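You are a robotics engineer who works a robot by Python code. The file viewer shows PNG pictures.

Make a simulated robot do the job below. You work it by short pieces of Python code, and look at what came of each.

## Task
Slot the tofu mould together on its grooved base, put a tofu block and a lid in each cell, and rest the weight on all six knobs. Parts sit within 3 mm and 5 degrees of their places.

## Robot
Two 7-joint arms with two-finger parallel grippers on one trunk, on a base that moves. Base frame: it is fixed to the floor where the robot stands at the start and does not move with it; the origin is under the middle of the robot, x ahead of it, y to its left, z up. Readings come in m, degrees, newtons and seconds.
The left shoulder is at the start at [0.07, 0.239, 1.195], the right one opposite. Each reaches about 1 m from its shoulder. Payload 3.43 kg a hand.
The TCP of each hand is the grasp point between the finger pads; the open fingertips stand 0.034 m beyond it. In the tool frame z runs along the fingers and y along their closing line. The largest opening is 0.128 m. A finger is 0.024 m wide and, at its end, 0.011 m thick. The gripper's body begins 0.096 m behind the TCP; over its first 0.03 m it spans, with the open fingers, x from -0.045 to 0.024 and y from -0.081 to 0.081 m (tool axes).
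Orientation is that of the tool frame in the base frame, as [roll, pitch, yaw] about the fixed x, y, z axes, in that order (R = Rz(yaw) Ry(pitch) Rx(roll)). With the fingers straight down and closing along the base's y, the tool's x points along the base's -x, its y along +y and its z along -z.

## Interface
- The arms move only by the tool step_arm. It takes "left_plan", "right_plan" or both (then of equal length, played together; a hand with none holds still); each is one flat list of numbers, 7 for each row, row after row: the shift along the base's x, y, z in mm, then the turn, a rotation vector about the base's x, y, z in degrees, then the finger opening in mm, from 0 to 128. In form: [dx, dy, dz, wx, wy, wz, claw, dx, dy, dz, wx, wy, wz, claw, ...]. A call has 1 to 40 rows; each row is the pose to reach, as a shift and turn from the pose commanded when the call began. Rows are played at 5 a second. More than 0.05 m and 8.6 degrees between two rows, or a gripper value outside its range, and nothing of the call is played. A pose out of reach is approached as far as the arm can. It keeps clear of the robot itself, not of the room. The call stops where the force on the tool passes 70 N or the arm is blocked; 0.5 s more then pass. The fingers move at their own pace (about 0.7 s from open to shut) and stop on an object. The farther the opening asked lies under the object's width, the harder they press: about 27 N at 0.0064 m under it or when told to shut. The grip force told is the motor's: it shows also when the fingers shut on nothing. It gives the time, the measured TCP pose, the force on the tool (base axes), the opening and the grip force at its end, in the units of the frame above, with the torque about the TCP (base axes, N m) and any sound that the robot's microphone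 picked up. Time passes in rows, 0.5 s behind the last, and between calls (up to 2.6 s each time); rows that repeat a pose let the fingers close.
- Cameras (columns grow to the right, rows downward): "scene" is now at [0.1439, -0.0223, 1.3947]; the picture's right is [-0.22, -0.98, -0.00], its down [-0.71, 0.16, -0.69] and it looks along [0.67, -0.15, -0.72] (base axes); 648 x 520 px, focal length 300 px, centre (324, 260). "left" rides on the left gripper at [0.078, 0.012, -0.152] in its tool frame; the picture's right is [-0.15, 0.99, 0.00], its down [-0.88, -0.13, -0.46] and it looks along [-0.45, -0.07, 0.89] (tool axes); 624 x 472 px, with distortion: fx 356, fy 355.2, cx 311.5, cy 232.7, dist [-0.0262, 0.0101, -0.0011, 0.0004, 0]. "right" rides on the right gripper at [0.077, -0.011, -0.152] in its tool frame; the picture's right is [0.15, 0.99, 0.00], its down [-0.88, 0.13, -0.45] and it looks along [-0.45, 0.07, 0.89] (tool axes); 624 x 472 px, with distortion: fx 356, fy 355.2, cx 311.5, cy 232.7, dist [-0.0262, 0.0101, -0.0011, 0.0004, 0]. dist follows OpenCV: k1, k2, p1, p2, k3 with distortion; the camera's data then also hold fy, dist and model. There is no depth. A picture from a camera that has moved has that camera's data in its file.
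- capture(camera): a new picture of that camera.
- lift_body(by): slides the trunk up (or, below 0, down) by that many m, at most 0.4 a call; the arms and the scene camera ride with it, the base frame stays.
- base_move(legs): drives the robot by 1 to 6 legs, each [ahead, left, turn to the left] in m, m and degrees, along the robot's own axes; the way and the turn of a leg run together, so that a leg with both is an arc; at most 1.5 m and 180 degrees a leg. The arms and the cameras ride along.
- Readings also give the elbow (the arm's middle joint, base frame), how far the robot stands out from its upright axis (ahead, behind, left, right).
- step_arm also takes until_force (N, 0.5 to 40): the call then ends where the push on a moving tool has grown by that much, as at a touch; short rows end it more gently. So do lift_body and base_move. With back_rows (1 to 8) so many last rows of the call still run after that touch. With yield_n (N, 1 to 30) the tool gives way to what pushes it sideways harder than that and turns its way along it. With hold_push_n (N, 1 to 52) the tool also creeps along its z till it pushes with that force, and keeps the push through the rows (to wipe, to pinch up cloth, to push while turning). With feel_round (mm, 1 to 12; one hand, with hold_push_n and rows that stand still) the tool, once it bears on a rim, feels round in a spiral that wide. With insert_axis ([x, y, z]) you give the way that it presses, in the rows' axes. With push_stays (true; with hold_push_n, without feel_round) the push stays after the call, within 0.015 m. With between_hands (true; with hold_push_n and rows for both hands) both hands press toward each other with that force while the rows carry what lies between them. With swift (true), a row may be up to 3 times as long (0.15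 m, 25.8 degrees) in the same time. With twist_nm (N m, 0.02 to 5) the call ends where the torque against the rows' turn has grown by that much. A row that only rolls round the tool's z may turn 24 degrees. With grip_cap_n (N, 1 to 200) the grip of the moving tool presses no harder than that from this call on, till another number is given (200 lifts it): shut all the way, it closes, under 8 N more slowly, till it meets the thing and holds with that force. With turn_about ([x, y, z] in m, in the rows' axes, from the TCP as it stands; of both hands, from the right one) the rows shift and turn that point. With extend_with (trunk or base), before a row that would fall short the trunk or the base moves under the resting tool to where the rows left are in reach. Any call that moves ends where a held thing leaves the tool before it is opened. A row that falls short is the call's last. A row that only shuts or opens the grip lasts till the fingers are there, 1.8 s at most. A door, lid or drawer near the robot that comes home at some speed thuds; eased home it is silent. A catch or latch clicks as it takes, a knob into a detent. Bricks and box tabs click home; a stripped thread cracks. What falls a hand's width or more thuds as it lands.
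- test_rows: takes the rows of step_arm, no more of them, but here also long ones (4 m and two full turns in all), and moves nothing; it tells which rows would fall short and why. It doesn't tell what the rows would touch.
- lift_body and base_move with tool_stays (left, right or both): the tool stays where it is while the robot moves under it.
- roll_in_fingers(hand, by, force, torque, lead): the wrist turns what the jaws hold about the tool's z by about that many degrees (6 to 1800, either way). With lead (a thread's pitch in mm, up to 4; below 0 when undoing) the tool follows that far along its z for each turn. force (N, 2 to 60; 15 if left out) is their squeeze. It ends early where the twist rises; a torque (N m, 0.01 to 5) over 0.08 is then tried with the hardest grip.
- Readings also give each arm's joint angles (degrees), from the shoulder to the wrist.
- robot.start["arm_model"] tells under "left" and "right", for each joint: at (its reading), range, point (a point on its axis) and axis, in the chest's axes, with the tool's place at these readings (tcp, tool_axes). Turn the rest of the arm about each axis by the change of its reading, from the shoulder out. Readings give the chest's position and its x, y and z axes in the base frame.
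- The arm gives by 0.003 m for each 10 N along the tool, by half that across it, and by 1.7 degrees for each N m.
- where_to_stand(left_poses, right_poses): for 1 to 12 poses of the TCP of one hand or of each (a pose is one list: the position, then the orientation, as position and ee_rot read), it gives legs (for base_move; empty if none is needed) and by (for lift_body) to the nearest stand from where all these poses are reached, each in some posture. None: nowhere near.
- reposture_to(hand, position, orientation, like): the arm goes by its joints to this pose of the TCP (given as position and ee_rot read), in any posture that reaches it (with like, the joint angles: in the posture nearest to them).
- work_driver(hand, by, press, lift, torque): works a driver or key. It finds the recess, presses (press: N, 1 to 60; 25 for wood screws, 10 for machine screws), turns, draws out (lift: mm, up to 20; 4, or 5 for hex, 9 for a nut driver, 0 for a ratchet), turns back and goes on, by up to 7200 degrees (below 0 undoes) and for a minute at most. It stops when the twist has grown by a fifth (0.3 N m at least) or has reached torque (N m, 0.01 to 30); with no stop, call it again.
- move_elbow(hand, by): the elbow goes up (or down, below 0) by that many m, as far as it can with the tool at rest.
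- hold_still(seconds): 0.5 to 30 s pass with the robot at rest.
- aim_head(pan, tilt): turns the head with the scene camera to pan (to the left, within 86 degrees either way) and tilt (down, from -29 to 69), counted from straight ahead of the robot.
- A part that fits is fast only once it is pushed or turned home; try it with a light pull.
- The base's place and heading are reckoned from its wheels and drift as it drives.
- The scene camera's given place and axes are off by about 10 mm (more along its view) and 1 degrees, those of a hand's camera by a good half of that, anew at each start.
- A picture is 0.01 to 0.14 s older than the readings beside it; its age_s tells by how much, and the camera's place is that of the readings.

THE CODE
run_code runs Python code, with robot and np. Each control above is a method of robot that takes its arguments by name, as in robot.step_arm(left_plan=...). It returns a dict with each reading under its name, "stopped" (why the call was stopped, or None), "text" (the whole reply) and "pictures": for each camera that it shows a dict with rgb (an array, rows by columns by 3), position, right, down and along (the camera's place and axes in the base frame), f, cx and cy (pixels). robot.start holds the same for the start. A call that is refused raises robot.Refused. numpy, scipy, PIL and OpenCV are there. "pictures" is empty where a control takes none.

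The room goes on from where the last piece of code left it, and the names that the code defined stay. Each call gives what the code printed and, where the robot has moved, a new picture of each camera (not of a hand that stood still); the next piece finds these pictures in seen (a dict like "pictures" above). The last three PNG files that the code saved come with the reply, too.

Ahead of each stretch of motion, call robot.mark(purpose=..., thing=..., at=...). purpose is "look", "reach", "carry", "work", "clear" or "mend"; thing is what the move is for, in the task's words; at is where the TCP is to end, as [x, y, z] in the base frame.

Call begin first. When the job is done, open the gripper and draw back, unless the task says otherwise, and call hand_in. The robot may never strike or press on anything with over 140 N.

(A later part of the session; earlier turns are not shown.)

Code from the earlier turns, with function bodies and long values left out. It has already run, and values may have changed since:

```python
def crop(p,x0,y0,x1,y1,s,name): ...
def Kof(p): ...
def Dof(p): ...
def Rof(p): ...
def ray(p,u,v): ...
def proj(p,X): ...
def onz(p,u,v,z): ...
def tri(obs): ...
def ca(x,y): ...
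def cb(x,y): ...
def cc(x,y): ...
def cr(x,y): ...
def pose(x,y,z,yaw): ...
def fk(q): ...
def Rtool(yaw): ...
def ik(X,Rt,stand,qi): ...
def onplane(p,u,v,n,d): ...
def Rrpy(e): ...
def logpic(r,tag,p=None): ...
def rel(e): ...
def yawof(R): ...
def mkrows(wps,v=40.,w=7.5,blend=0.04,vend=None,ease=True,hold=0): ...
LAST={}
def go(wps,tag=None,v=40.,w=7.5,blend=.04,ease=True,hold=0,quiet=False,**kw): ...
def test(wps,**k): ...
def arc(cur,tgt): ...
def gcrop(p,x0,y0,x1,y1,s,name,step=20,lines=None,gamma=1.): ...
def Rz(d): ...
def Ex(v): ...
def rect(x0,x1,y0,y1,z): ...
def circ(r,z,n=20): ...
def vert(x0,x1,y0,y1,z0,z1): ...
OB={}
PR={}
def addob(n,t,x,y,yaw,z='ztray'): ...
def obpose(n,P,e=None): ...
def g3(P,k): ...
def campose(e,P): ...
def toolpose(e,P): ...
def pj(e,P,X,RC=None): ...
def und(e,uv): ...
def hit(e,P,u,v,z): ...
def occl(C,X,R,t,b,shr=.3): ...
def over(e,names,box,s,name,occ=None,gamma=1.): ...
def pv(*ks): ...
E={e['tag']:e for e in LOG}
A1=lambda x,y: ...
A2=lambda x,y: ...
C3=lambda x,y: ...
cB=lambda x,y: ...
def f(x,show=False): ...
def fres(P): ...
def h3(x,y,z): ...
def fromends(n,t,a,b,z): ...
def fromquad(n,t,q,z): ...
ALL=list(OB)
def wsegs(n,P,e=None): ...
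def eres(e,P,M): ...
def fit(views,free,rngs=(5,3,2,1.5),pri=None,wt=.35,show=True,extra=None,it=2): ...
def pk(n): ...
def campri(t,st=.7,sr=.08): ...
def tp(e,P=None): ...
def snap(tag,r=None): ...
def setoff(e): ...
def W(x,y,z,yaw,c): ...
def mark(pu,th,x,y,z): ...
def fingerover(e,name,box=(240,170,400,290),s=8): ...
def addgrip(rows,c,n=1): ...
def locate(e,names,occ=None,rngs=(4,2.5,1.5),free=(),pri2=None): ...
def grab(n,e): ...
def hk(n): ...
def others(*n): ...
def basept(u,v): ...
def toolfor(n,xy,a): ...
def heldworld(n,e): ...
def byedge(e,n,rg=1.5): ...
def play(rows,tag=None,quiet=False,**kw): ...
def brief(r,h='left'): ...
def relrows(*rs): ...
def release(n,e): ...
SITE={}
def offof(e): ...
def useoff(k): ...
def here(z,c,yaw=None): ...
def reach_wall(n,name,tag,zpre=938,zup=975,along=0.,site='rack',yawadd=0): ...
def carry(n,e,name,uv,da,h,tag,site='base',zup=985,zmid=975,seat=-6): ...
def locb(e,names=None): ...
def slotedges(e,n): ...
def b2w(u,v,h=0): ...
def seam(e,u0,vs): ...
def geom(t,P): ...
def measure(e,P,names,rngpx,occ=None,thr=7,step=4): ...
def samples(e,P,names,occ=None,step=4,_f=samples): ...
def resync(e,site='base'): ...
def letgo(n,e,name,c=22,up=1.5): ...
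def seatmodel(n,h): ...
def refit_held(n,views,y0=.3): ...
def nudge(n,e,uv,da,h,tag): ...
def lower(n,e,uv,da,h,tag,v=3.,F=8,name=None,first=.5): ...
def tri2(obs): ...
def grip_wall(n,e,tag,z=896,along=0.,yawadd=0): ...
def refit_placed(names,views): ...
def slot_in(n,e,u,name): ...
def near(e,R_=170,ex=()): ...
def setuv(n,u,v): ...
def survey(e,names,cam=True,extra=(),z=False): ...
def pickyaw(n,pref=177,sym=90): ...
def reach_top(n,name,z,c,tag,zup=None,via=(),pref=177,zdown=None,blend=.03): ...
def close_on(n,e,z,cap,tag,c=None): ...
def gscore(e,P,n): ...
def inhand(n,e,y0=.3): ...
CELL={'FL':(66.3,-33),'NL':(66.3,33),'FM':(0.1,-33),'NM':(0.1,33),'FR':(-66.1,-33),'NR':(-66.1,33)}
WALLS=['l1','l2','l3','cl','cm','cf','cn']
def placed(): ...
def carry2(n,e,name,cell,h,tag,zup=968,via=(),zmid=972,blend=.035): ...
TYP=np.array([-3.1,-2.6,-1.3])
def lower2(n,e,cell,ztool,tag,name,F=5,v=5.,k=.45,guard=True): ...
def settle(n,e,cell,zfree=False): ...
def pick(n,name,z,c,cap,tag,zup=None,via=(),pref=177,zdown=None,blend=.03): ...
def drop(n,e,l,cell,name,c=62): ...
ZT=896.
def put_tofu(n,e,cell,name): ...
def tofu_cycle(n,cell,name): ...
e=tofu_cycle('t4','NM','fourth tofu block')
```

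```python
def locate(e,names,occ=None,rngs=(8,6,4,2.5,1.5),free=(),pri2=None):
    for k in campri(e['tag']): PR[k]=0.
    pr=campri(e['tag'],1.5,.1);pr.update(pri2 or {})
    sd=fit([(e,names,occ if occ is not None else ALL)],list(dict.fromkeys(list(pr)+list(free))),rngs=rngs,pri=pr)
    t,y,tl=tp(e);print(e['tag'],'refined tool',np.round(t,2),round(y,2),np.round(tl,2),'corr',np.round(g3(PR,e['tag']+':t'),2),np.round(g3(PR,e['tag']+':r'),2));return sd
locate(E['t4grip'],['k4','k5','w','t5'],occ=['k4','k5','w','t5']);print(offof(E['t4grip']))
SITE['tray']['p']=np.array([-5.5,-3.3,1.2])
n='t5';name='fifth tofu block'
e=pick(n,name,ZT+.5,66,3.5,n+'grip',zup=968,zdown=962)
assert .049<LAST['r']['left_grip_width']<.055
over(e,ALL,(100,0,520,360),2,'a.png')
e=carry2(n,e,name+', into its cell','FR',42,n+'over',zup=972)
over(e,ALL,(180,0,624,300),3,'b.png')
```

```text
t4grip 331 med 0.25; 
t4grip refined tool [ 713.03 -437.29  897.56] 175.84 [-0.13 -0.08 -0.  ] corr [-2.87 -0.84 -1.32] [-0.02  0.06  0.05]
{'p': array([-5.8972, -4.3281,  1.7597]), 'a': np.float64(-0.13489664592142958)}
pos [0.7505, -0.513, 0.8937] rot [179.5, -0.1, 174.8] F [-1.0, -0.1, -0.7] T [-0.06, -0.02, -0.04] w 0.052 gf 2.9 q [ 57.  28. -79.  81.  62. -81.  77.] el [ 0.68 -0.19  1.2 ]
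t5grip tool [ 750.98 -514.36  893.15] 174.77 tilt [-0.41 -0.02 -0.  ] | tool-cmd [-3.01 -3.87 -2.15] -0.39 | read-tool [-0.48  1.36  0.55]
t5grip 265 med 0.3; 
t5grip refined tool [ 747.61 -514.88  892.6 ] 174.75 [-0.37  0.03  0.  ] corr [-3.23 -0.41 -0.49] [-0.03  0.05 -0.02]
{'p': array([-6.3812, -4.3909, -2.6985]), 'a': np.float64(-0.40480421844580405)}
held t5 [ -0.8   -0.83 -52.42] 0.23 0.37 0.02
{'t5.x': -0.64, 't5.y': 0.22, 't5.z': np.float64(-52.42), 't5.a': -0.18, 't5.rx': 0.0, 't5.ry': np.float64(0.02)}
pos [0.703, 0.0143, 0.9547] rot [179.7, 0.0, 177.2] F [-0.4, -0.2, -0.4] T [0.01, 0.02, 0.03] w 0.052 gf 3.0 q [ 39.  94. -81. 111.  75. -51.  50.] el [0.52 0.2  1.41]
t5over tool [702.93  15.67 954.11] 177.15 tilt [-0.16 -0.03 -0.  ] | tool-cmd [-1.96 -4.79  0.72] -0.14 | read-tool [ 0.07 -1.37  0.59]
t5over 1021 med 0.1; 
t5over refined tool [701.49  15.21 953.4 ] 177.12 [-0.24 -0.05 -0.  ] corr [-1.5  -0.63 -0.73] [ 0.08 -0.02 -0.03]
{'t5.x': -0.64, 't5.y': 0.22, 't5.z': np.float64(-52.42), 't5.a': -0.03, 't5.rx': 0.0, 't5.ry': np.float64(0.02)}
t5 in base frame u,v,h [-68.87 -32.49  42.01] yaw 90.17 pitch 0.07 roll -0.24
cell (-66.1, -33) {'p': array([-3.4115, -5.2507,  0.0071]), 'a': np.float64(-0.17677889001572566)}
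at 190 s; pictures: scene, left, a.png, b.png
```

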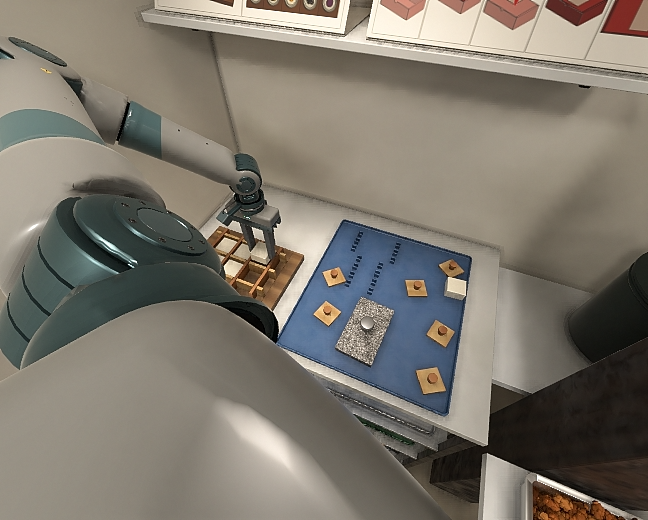

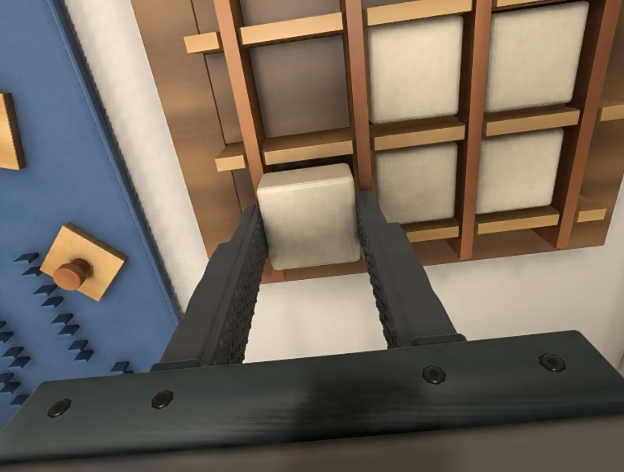

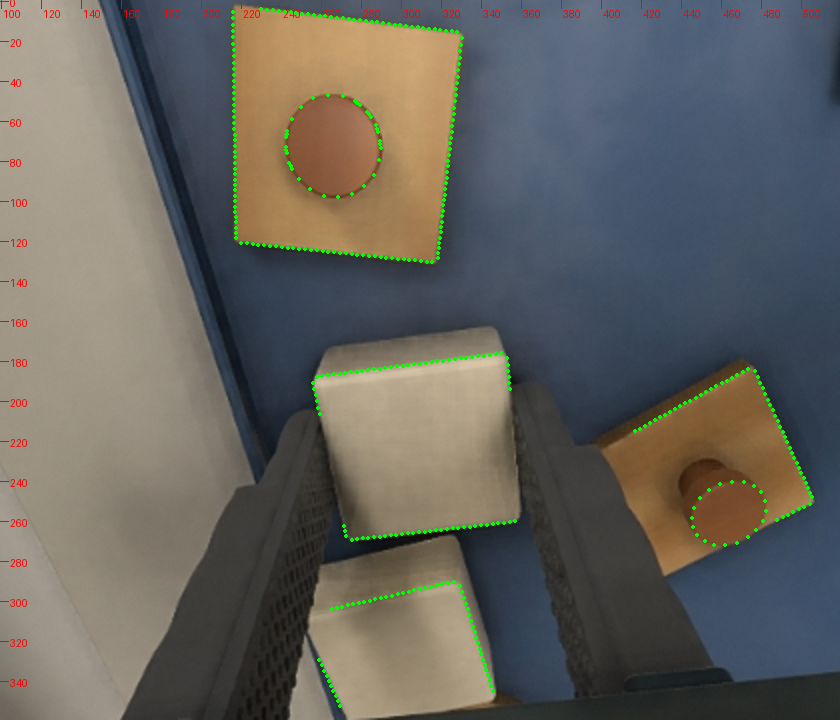

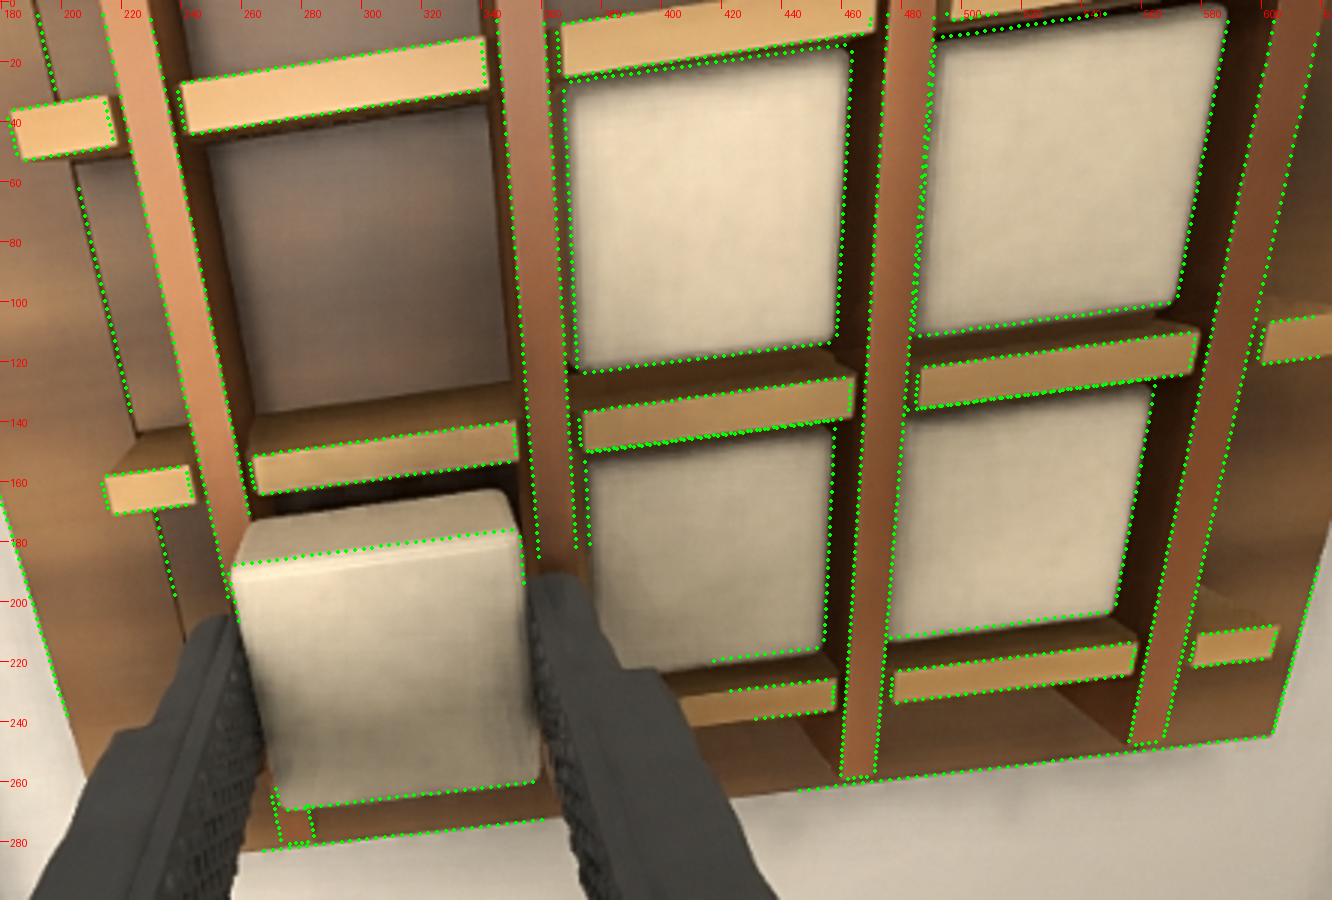

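```python
sav={k:PR[k] for k in ('tS','tH')}
fit([(e,['t4','t2'],ALL)],pk('t4')+pk('t2')+['tS'],rngs=(3,2,1.5));pv('tS');heldworld('t4',e);heldworld('t2',e);PR.update(sav)
e=put_tofu('t5',e,'FR','fifth tofu block')
over(e,ALL,(180,0,624,300),3,'b.png')
```

```text
t5over 178 med 0.19; 
{'tS': 50.53}
t4 in base frame u,v,h [ 0.   35.22  0.  ] yaw 89.36 pitch 0.0 roll 0.0
t2 in base frame u,v,h [66.52 34.05  0.  ] yaw 89.77 pitch 0.0 roll 0.0
pos [0.7035, 0.02, 0.935] rot [179.7, 0.0, 177.2] F [-0.3, -0.2, -1.8] T [0.04, -0.04, 0.01] w 0.052 gf 3.2 q [ 38.  92. -82. 109.  74. -49.  50.] el [0.53 0.2  1.4 ]
t5in tool [702.01  18.12 935.43] 177.14 tilt [-0.26 -0.06 -0.  ] | tool-cmd [-3.42 -3.84  1.32] 0.02 | read-tool [ 1.49  1.88 -0.43]
t5in 1015 med 0.11; 
t5in refined tool [701.56  17.72 935.06] 177.1 [-0.27 -0.03 -0.  ] corr [-0.36 -0.37 -0.32] [ 0.01  0.03 -0.04]
{'t5.x': -0.59, 't5.y': 0.21, 't5.z': np.float64(-52.42), 't5.a': -0.04, 't5.rx': 0.0, 't5.ry': np.float64(0.02)}
t5 in base frame u,v,h [-66.32 -32.36  23.68] yaw 90.15 pitch 0.05 roll -0.27
cell (-66.1, -33) {'p': array([-3.8758, -4.2433,  0.9566]), 'a': np.float64(-0.022154994794703953)}
Traceback (most recent call last):
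  File "code73", line 4, in <module>
    e=put_tofu('t5',e,'FR','fifth tofu block')
  File "code69", line 5, in put_tofu
    assert np.abs(l[:2]-CELL[cell]).max()<2.8 and l[2]<21,l
           ^^^^^^^^^^^^^^^^^^^^^^^^^^^^^^^^^^^^^^^^^^^^^^
AssertionError: [-66.3234 -32.3647  23.675 ]
at 191 s; pictures: scene, left
```

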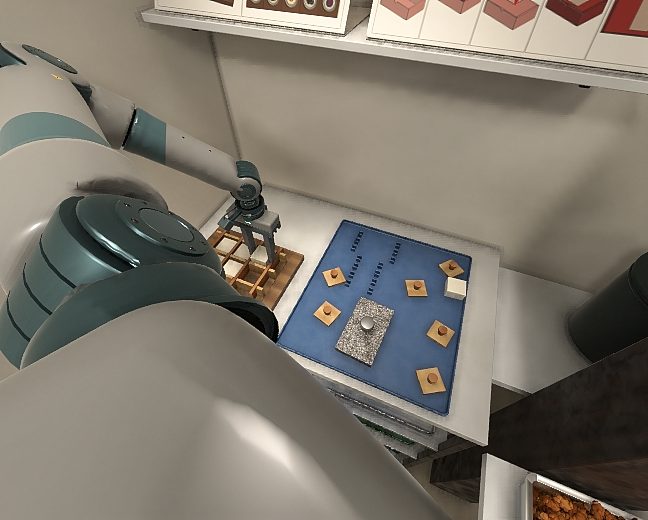

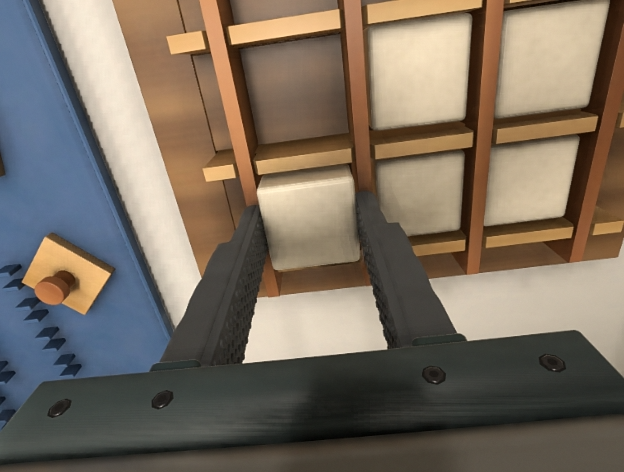

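```python
e=E['t5in'];t=tp(e)[0];mark('clear','fifth tofu block',t[0],t[1],t[2]-1.5)
play(relrows((.4,.2,-1.5,0),(.4,.2,-1.5,0),(.4,.2,-1.5,62)))
e2=snap('t5rel');release('t5',e);PR['t5.z']=PR['zb'];locb(e2);settle('t5',e2,'FR')
SITE['tray']['p']=np.array([-6.,-4.,-.7])
n='t6';name='sixth tofu block'
e=pick(n,name,ZT+.5,66,3.5,n+'grip',zup=968,zdown=962)
assert .049<LAST['r']['left_grip_width']<.055
over(e,ALL,(100,0,520,360),2,'a.png')
e=carry2(n,e,name+', into its cell','NR',42,n+'over',zup=972)
over(e,ALL,(180,50,624,350),3,'b.png')
```

```text
pos [0.7031, 0.0187, 0.9346] rot [179.8, -0.1, 177.2] F [-0.8, 0.3, 2.1] T [-0.02, 0.03, -0.02] w 0.062 gf 0.0 q [ 38.  92. -82. 109.  74. -49.  50.] el [0.53 0.19 1.4 ]
t5rel tool [702.47  17.22 933.58] 177.1 tilt [-0.17 -0.01 -0.  ] | tool-cmd [-3.37 -4.94  0.97] -0.03 | read-tool [0.63 1.48 1.02]
t5rel 1123 med 0.21; 
t5rel refined tool [701.24  18.37 933.4 ] 177.22 [-0.18  0.09  0.  ] corr [-0.98  0.92 -0.03] [0.02 0.1  0.12]
t5 in base frame u,v,h [-65.49 -32.19   0.  ] yaw 90.38 pitch 0.0 roll 0.0
pos [0.823, -0.5401, 0.8974] rot [179.9, -0.1, -177.8] F [-0.1, -0.5, 0.6] T [0.04, 0.0, 0.02] w 0.0519 gf 2.2 q [ 61.  21. -78.  62.  65. -78.  72.] el [ 0.68 -0.24  1.22]
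t6grip tool [ 822.71 -539.63  898.35] -177.87 tilt [-0.1  -0.05 -0.  ] | tool-cmd [-3.16 -5.3   1.15] -0.46 | read-tool [ 0.29 -0.47 -0.95]
t6grip 184 med 0.11; 
t6grip refined tool [ 820.2  -540.36  897.07] -177.79 [-0.04 -0.03 -0.  ] corr [-2.46 -0.69 -1.26] [-0.06  0.02  0.08]
{'p': array([-5.6644, -6.0344, -0.1256]), 'a': np.float64(-0.37415944001224943)}
held t6 [  0.29  -2.   -56.88] 0.2 0.04 -0.03
{'t6.x': 0.23, 't6.y': 0.16, 't6.z': np.float64(-56.88), 't6.a': 0.07, 't6.rx': 0.0, 't6.ry': np.float64(-0.03)}
pos [0.6368, 0.0217, 0.9592] rot [179.7, 0.0, 177.0] F [-1.3, -0.3, -1.1] T [-0.03, 0.01, 0.04] w 0.0519 gf 2.8 q [ 37.  99. -86. 121.  67. -46.  59.] el [0.5  0.21 1.44]
t6over tool [635.81  20.69 958.36] 177.03 tilt [-0.19 -0.07 -0.  ] | tool-cmd [-4.05 -3.22  0.5 ] -0.02 | read-tool [0.99 1.01 0.84]
t6over 1015 med 0.26; 
t6over refined tool [635.22  21.98 957.69] 177.09 [-0.11 -0.04 -0.  ] corr [-0.5   1.42 -0.64] [-0.08  0.04  0.06]
{'t6.x': 0.27, 't6.y': 0.13, 't6.z': np.float64(-56.88), 't6.a': 0.2, 't6.rx': 0.0, 't6.ry': np.float64(-0.03)}
t6 in base frame u,v,h [-65.71  34.96  41.83] yaw 90.38 pitch 0.01 roll -0.11
cell (-66.1, 33) {'p': array([-4.6354, -1.939 , -0.1686]), 'a': np.float64(0.03925553517467506)}
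at 204 s; pictures: scene, left, a.png, b.png
```

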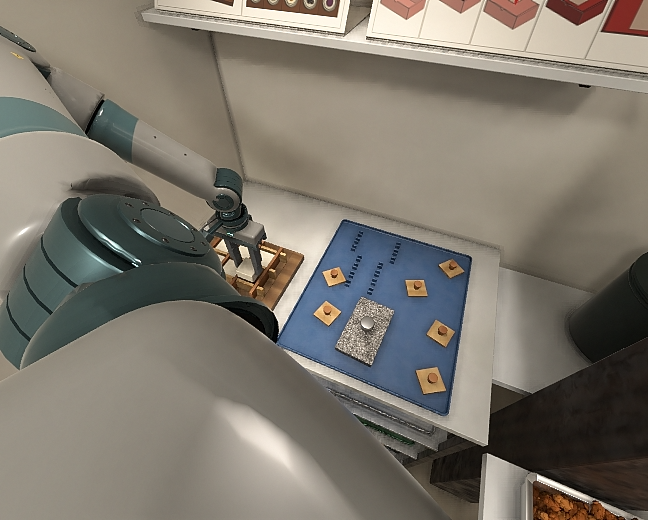

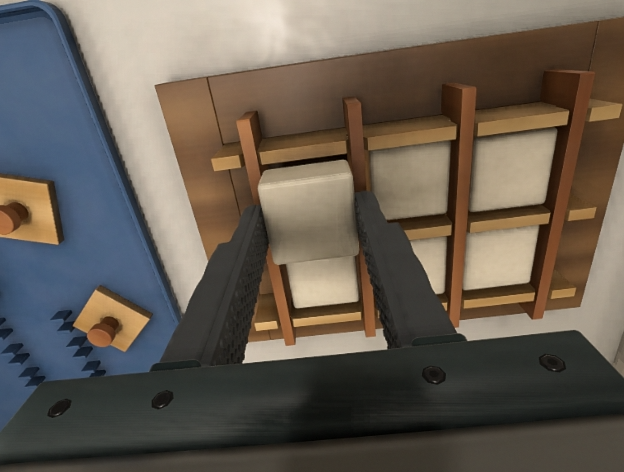

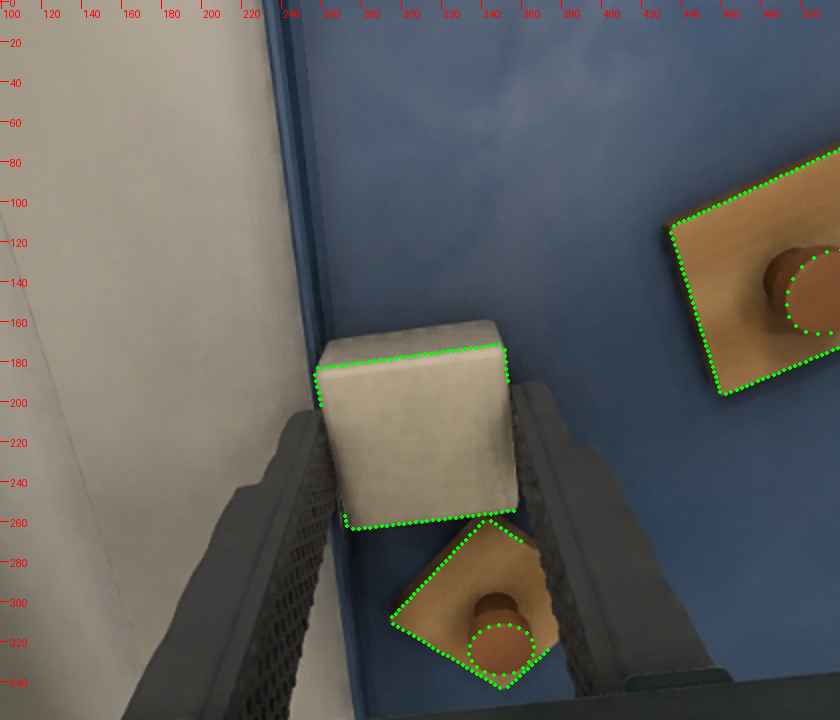

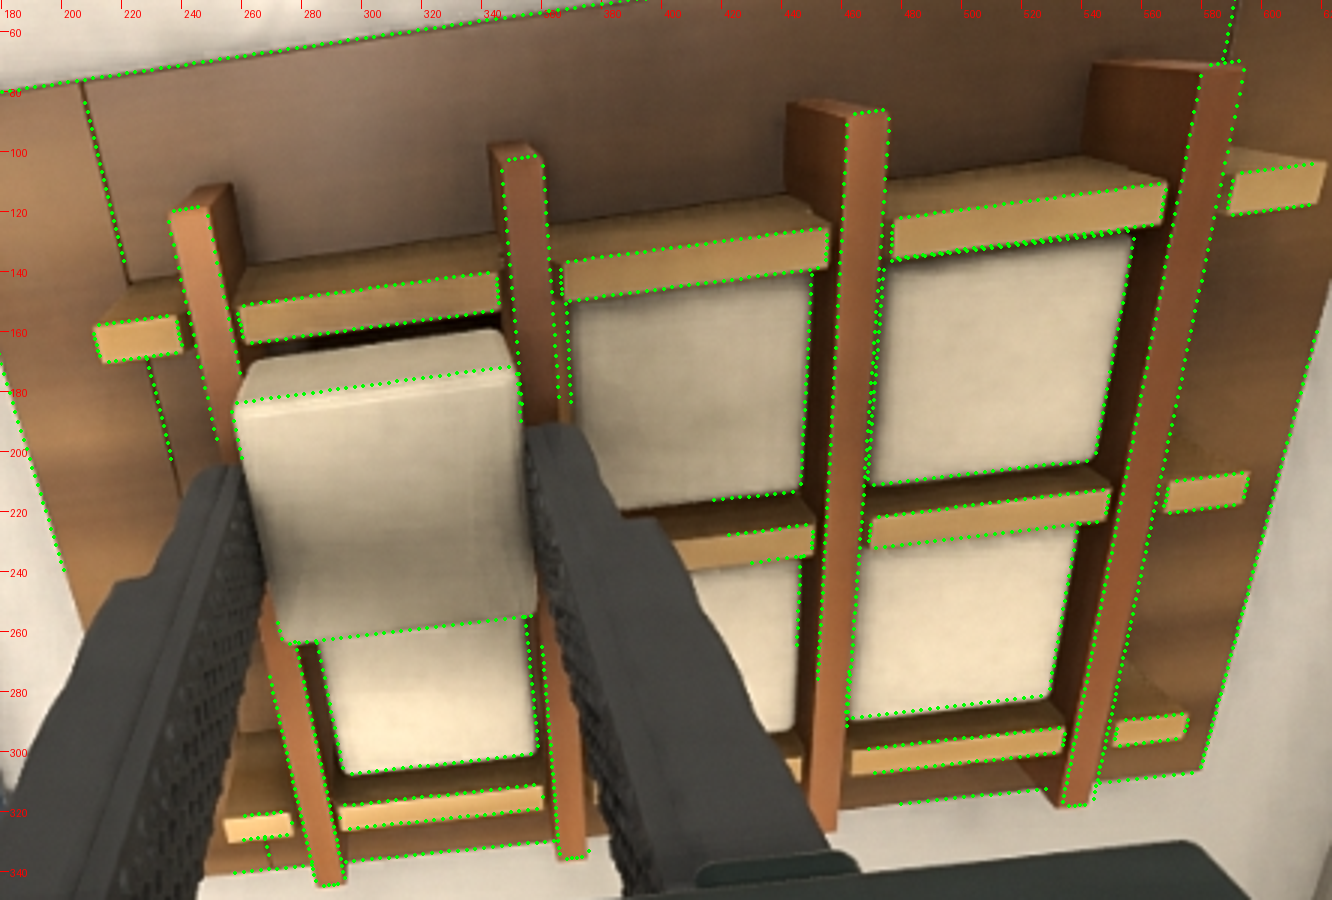

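```python
survey(e,WALLS,extra=['k1','k2']);locb(e);heldworld('t6',e)
def cells():
    P=lambda n:Rz(PR['base.a']).T[:2,:2]@[PR[n+'.x']-PR['base.x'],PR[n+'.y']-PR['base.y']]
    return {a+b:(round(float(P(c1)[0]+P(c2)[0])/2,2),round(float(P(w1)[1]+P(w2)[1])/2,2)) for a,(w1,w2) in dict(N=('l1','l2'),F=('l2','l3')).items() for b,(c1,c2) in dict(L=('cl','cm'),M=('cm','cf'),R=('cf','cn')).items()}
print(cells())
TYP[:]=[-3.3,-2.8,0.]
CELL['NR']=(-66.,32.6)
e,l=lower2('t6',e,'NR',934.5,'t6in','sixth tofu block, into its cell')
assert np.abs(l[:2]-CELL['NR']).max()<2.8 and l[2]<23
e=drop('t6',e,l,'NR','sixth tofu block')
over(e,ALL,(180,50,624,350),3,'b.png')
```

```text
t6over 397 med 0.13; 
corr [-0.5019  0.2595 -1.1255] [0.0808 0.0049 0.0551]
l1 in base frame u,v,h [-0.75 65.88 -6.37] yaw 0.12 pitch -0.0 roll -0.0
l2 in base frame u,v,h [-0.92 -0.05 -6.35] yaw 0.04 pitch 0.06 roll -0.0
l3 in base frame u,v,h [ -1.   -66.26  -6.38] yaw 0.07 pitch 0.0 roll 0.0
cl in base frame u,v,h [98.31  0.73  0.17] yaw 89.77 pitch 0.0 roll 0.0
cm in base frame u,v,h [32.34  0.6   0.16] yaw 90.0 pitch 0.0 roll 0.0
cf in base frame u,v,h [-33.72   0.13  -0.34] yaw 89.93 pitch 0.0 roll 0.0
cn in base frame u,v,h [-99.63  -0.11   0.06] yaw 89.92 pitch 0.0 roll 0.0
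t6over 1024 med 0.1; 
t6over refined tool [635.35  21.26 957.18] 177.1 [-0.27 -0.06 -0.  ] corr [-0.47  0.24 -1.15] [0.08 0.   0.07]
t6 in base frame u,v,h [-66.26  34.77  41.33] yaw 90.39 pitch 0.03 roll -0.27
{'NL': (65.33, 32.92), 'NM': (-0.69, 32.92), 'NR': (-66.67, 32.92), 'FL': (65.33, -33.16), 'FM': (-0.69, -33.16), 'FR': (-66.67, -33.16)}
pos [0.6391, 0.0223, 0.9349] rot [179.7, -0.2, 176.7] F [-0.1, 0.4, -0.5] T [-0.02, 0.0, 0.0] w 0.0519 gf 2.5 q [ 36.  97. -87. 119.  65. -44.  59.] el [0.51 0.21 1.42]
t6in tool [638.18  22.52 934.51] 176.52 tilt [-0.19  0.04  0.  ] | tool-cmd [-3.27 -1.88 -0.3 ] -0.14 | read-tool [ 0.92 -0.22  0.39]
t6in 1009 med 0.1; 
t6in refined tool [636.77  21.52 934.45] 176.57 [-0.24  0.06  0.  ] corr [-1.38 -1.22 -0.02] [0.05 0.01 0.05]
{'t6.x': 0.34, 't6.y': 0.23, 't6.z': np.float64(-56.88), 't6.a': 0.14, 't6.rx': 0.0, 't6.ry': np.float64(-0.03)}
t6 in base frame u,v,h [-66.04  33.54  18.6 ] yaw 89.79 pitch -0.09 roll -0.24
cell (-66.0, 32.6) {'p': array([-4.6751, -2.886 , -0.3482]), 'a': np.float64(-0.08780896625688683)}
pos [0.6379, 0.0227, 0.9348] rot [179.7, -0.3, 176.7] F [0.3, 0.6, 0.2] T [-0.03, -0.04, 0.0] w 0.0621 gf 0.0 q [ 36.  96. -87. 118.  65. -44.  59.] el [0.51 0.21 1.42]
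t6rel tool [637.57  22.85 933.29] 176.57 tilt [-0.21  0.13  0.  ] | tool-cmd [-3.88 -1.55 -1.52] -0.09 | read-tool [ 0.33 -0.15  1.51]
t6rel 1038 med 0.1; 
t6rel refined tool [636.47  22.   933.15] 176.58 [-0.26  0.12  0.  ] corr [-1.13 -1.   -0.14] [ 0.05 -0.01  0.01]
t6 in base frame u,v,h [-65.68  33.89   0.  ] yaw 90.14 pitch 0.0 roll 0.0
at 206 s; pictures: scene, left, b.png
```

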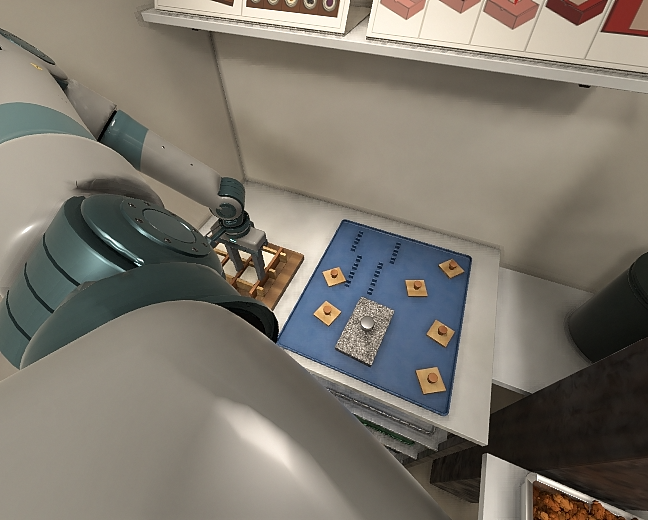

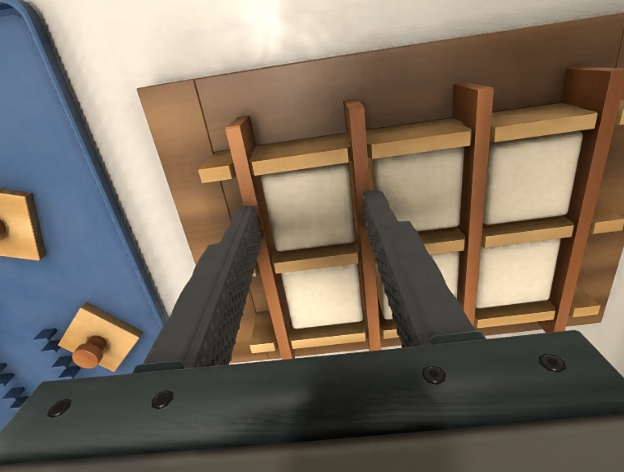

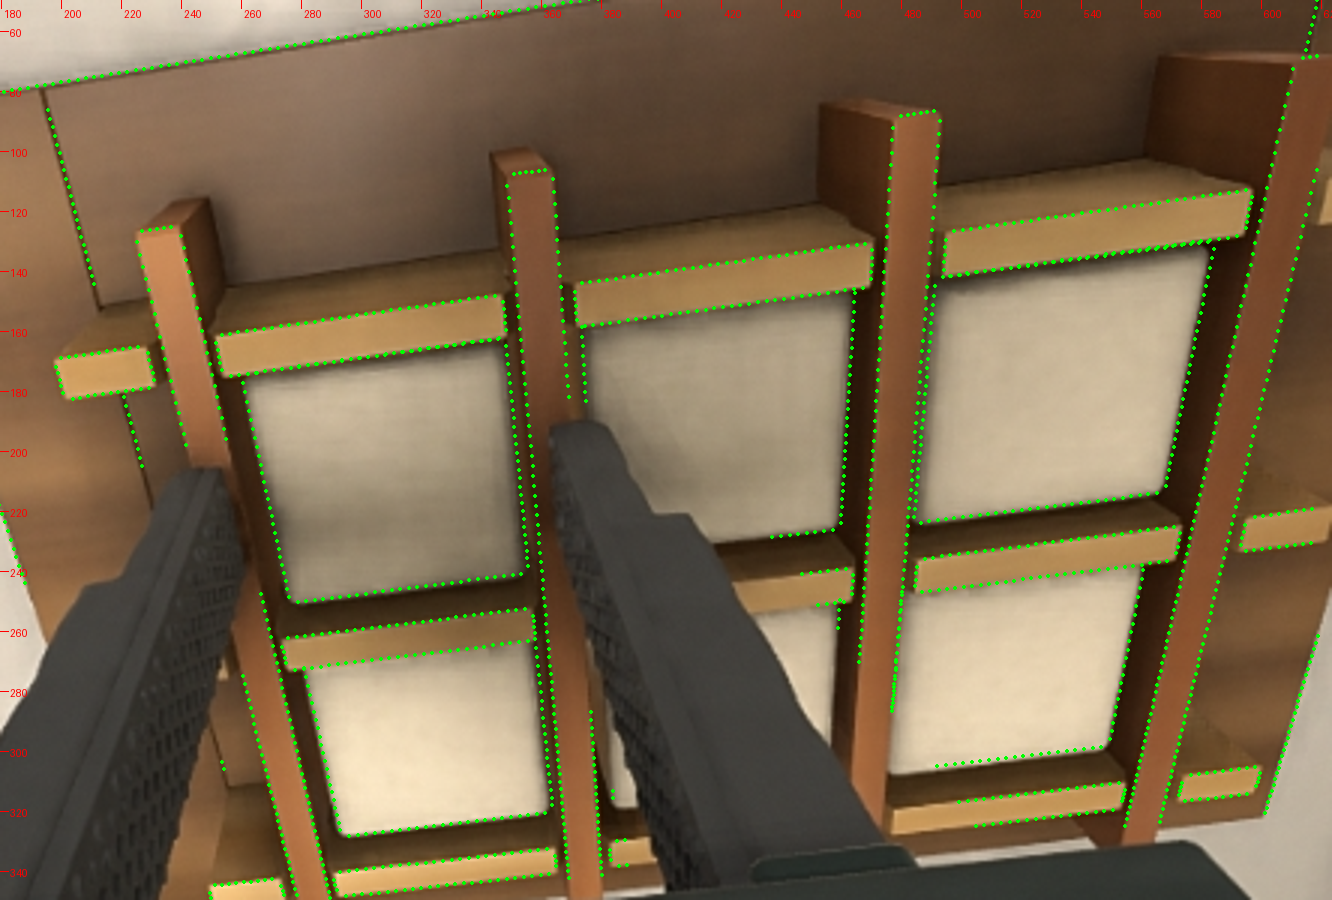

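```python
gcrop(E['t6over']['p'],60,275,170,360,9,'a.png',gamma=.8)
gcrop(E['t3grip']['p'],465,130,580,240,8,'b.png',gamma=.8)
useoff('tray')
for n,a in dict(k1=160.5,k2=130.8,k3=209.6,k4=161.2,k5=200,k6=136.8).items():
    x,y=PR[n+'.x'],PR[n+'.y'];print(n,end=' ');test([here(968,50),W(x,y,965,a,42),W(x,y,891,a,42)])
```

```text
k1 every row is in reach
k2 every row is in reach
k3 every row is in reach
k4 every row is in reach
k5 every row is in reach
k6 every row is in reach
at 206 s; pictures: scene, a.png, b.png
```

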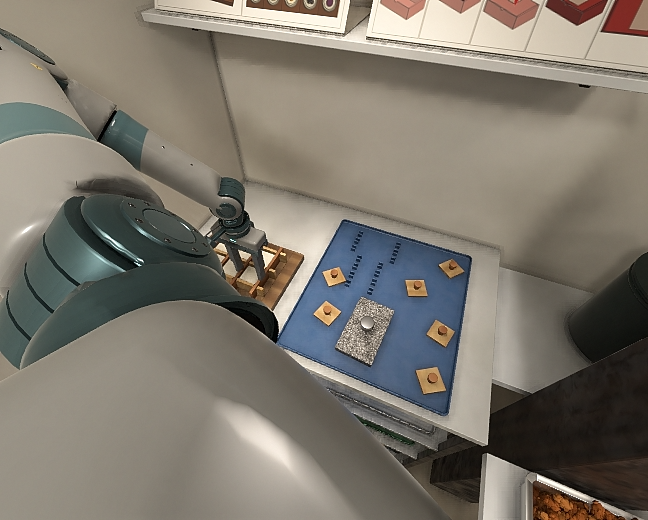

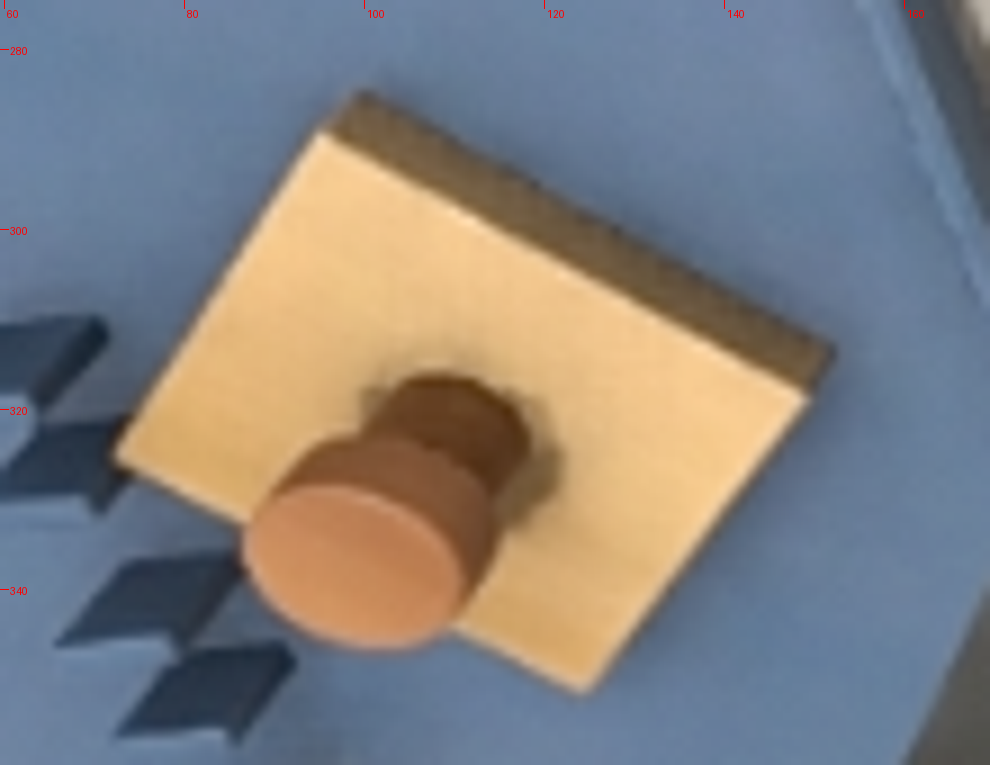

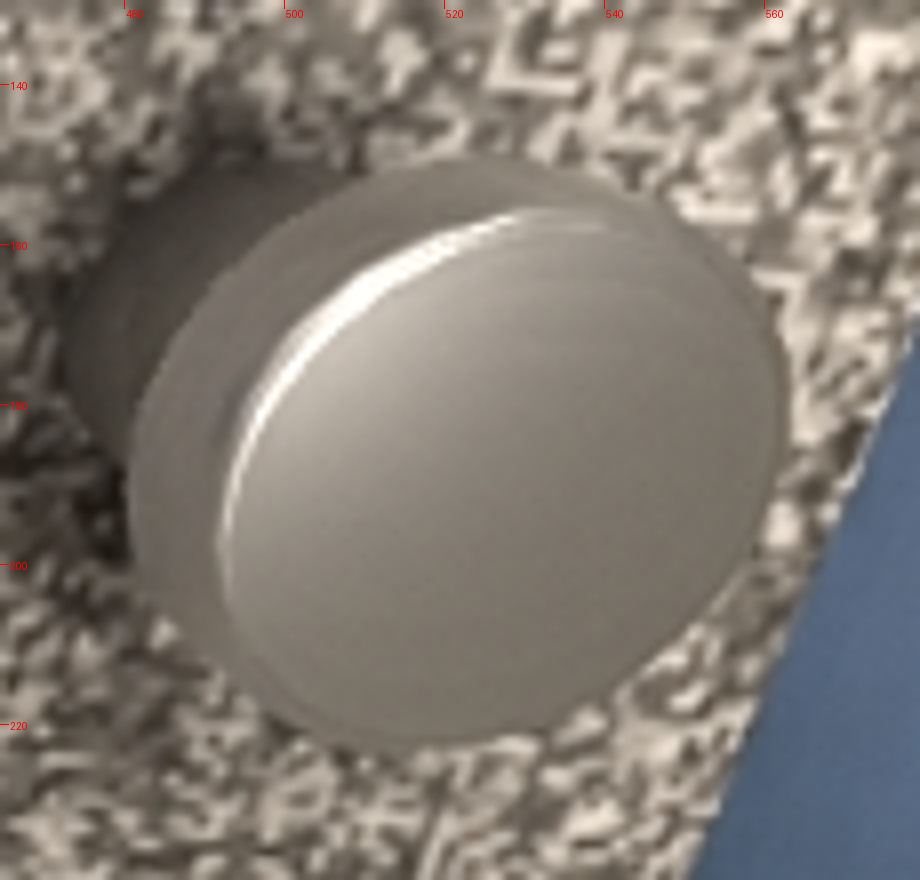

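```python
SITE['tray']['p']=np.array([-5.,-3.3,.3])
e=reach_top('k1','first lid',892.,42,'k1pre',zup=968,zdown=955,pref=165)
over(e,ALL,(200,110,420,300),5,'a.png')
```

```text
pos [0.6189, -0.2168, 0.8945] rot [179.8, -0.3, 160.6] F [0.3, 0.4, -0.2] T [0.0, 0.01, -0.01] w 0.0429 gf 0.1 q [ 41.  67. -82. 124.  52. -71.  73.] el [0.61 0.1  1.26]
k1pre tool [ 619.29 -218.23  893.6 ] 160.47 tilt [-0.12  0.28  0.  ] | tool-cmd [-4.22 -5.06  1.9 ] -0.21 | read-tool [-0.39  1.43  0.9 ]
k1pre 245 med 0.2; 
k1pre refined tool [ 617.36 -218.01  893.  ] 160.49 [-0.16  0.29  0.  ] corr [-1.97  0.09 -0.58] [ 0.04 -0.01  0.02]
part in tool frame [ -0.9  -1.4 -52.8] -0.1 {'p': array([-6.1526, -4.8375,  1.2966]), 'a': np.float64(-0.18414032723478613)}
at 209 s; pictures: scene, left, a.png
```

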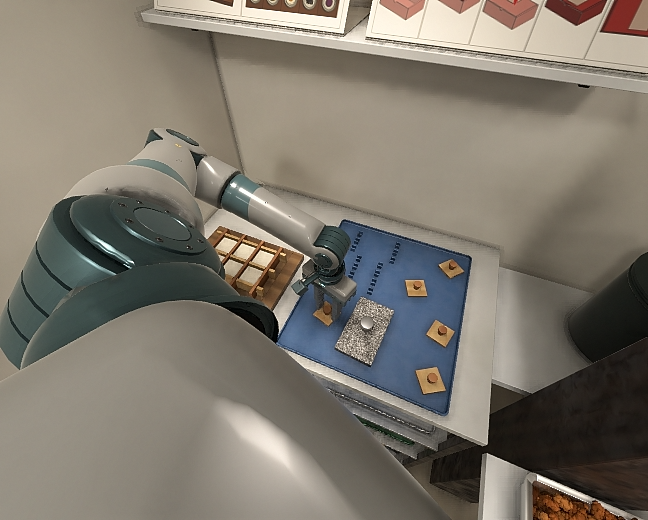

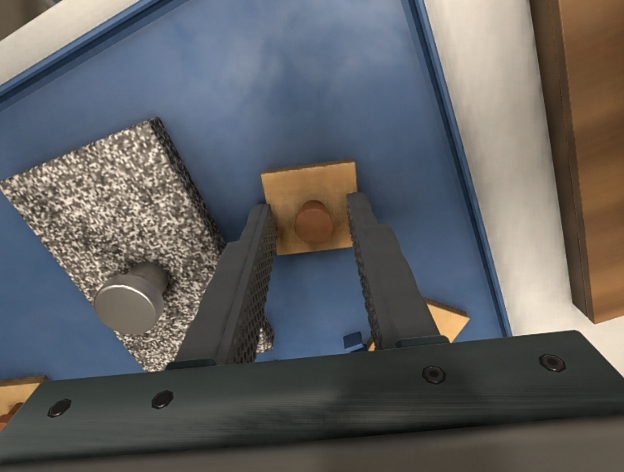

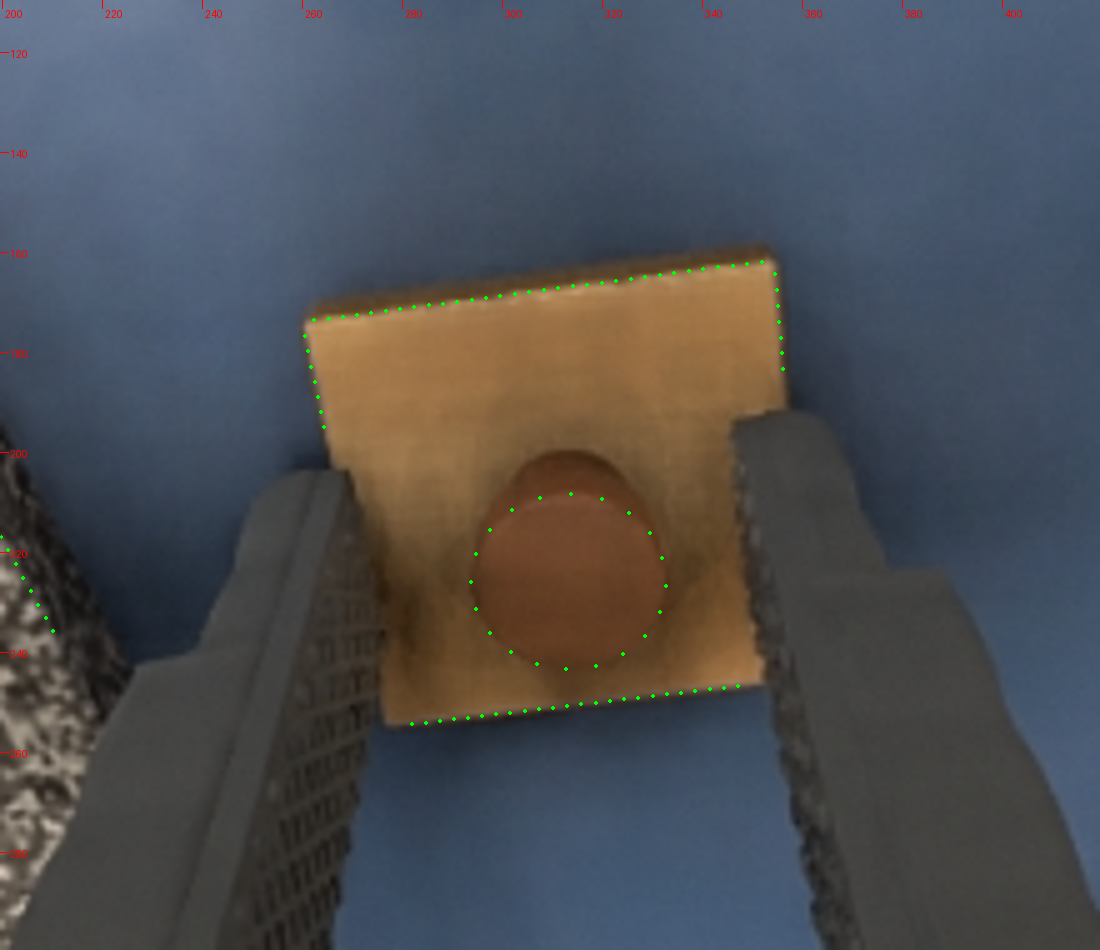

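```python
def inhand(n,e,y0=.3):
    best=None;lid=OB[n]['t']=='lid'
    for a in (np.arange(-5,5.1,1.25) if lid else [PR[n+'.a']]):
        for x in np.arange(-7,7.1,.5):
            P=dict(PR);P[n+'.x']=x;P[n+'.y']=y0;P[n+'.a']=a;s=gscore(e,P,n)
            if best is None or s>best[0]: best=(s,x,a)
    PR[n+'.x']=float(best[1]);PR[n+'.y']=y0;PR[n+'.a']=float(best[2])
    pr={n+'.x':(best[1],.7),n+'.y':(y0,.5),n+'.a':(best[2],1.5)}
    if lid: pr[n+'.z']=(PR[n+'.z'],.7)
    fit([(e,[n],[n])],list(pr),rngs=(1.8,1.2),pri=pr,show=lid);pv(*hk(n))
CELL.update(cells());print(CELL)
r=play(relrows((.6,.8,-.5,36),(.6,.8,-.5,0)),grip_cap_n=12)
e=snap('k1grip');locate(e,near(e,ex=['k1']));grab('k1',e);inhand('k1',e)
assert .017<r['left_grip_width']<.025
SITE['b180']['p']=np.array([-3.3,-2.5,-.2])
e=carry2('k1',e,'first lid, onto its block','FL',42,'k1over',zup=975,zmid=980)
over(e,ALL,(200,110,420,300),5,'a.png')
```

```text
{'FL': (65.33, -33.16), 'NL': (65.33, 32.92), 'FM': (-0.69, -33.16), 'NM': (-0.69, 32.92), 'FR': (-66.67, -33.16), 'NR': (-66.67, 32.92)}
pos [0.6197, -0.2159, 0.8938] rot [179.8, 0.0, 160.7] F [-0.9, -0.3, -0.1] T [-0.02, 0.01, 0.0] w 0.0208 gf 9.8 q [ 40.  67. -82. 124.  51. -70.  73.] el [0.61 0.09 1.26]
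k1grip tool [ 621.33 -216.62  893.11] 160.53 tilt [-0.15 -0.1  -0.  ] | tool-cmd [-2.78 -4.24  1.91] -0.15 | read-tool [-1.63  0.72  0.69]
k1grip 257 med 0.17; 
k1grip refined tool [ 618.04 -215.99  892.68] 160.49 [-0.2  -0.06 -0.  ] corr [-3.18  0.51 -0.35] [ 0.06  0.03 -0.04]
held k1 [ -0.62   0.79 -52.49] -0.05 0.2 -0.06
k1grip 54 med 0.13; 
{'k1.x': 0.07, 'k1.y': 0.2, 'k1.z': -52.26, 'k1.a': 0.08, 'k1.rx': 0.0, 'k1.ry': np.float64(-0.06)}
pos [0.7132, 0.1507, 0.9548] rot [179.6, -0.1, 176.8] F [-0.1, -0.5, -0.8] T [-0.05, 0.05, 0.01] w 0.0208 gf 10.2 q [ 40. 100. -89.  96.  94. -42.  21.] el [0.49 0.21 1.44]
k1over tool [711.63 150.26 953.47] 176.73 tilt [-0.32  0.13  0.  ] | tool-cmd [-1.82 -1.59  0.04] -0.31 | read-tool [1.57 0.44 1.33]
k1over 1156 med 0.17; 
k1over refined tool [711.4  150.59 953.1 ] 176.69 [-0.22  0.1   0.  ] corr [-0.27  0.67 -0.42] [-0.1  -0.02 -0.04]
k1over 46 med 0.09; 
{'k1.x': 6.85, 'k1.y': 0.17, 'k1.z': -52.2, 'k1.a': 0.39, 'k1.rx': 0.0, 'k1.ry': np.float64(-0.06)}
k1 in base frame u,v,h [ 66.91 -27.47  41.94] yaw 90.17 pitch -0.16 roll -0.22
cell (65.33, -33.16) {'p': array([-2.0484, -1.2475, -0.3302]), 'a': np.float64(-0.34492479323517955)}
at 214 s; pictures: scene, left, a.png
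```

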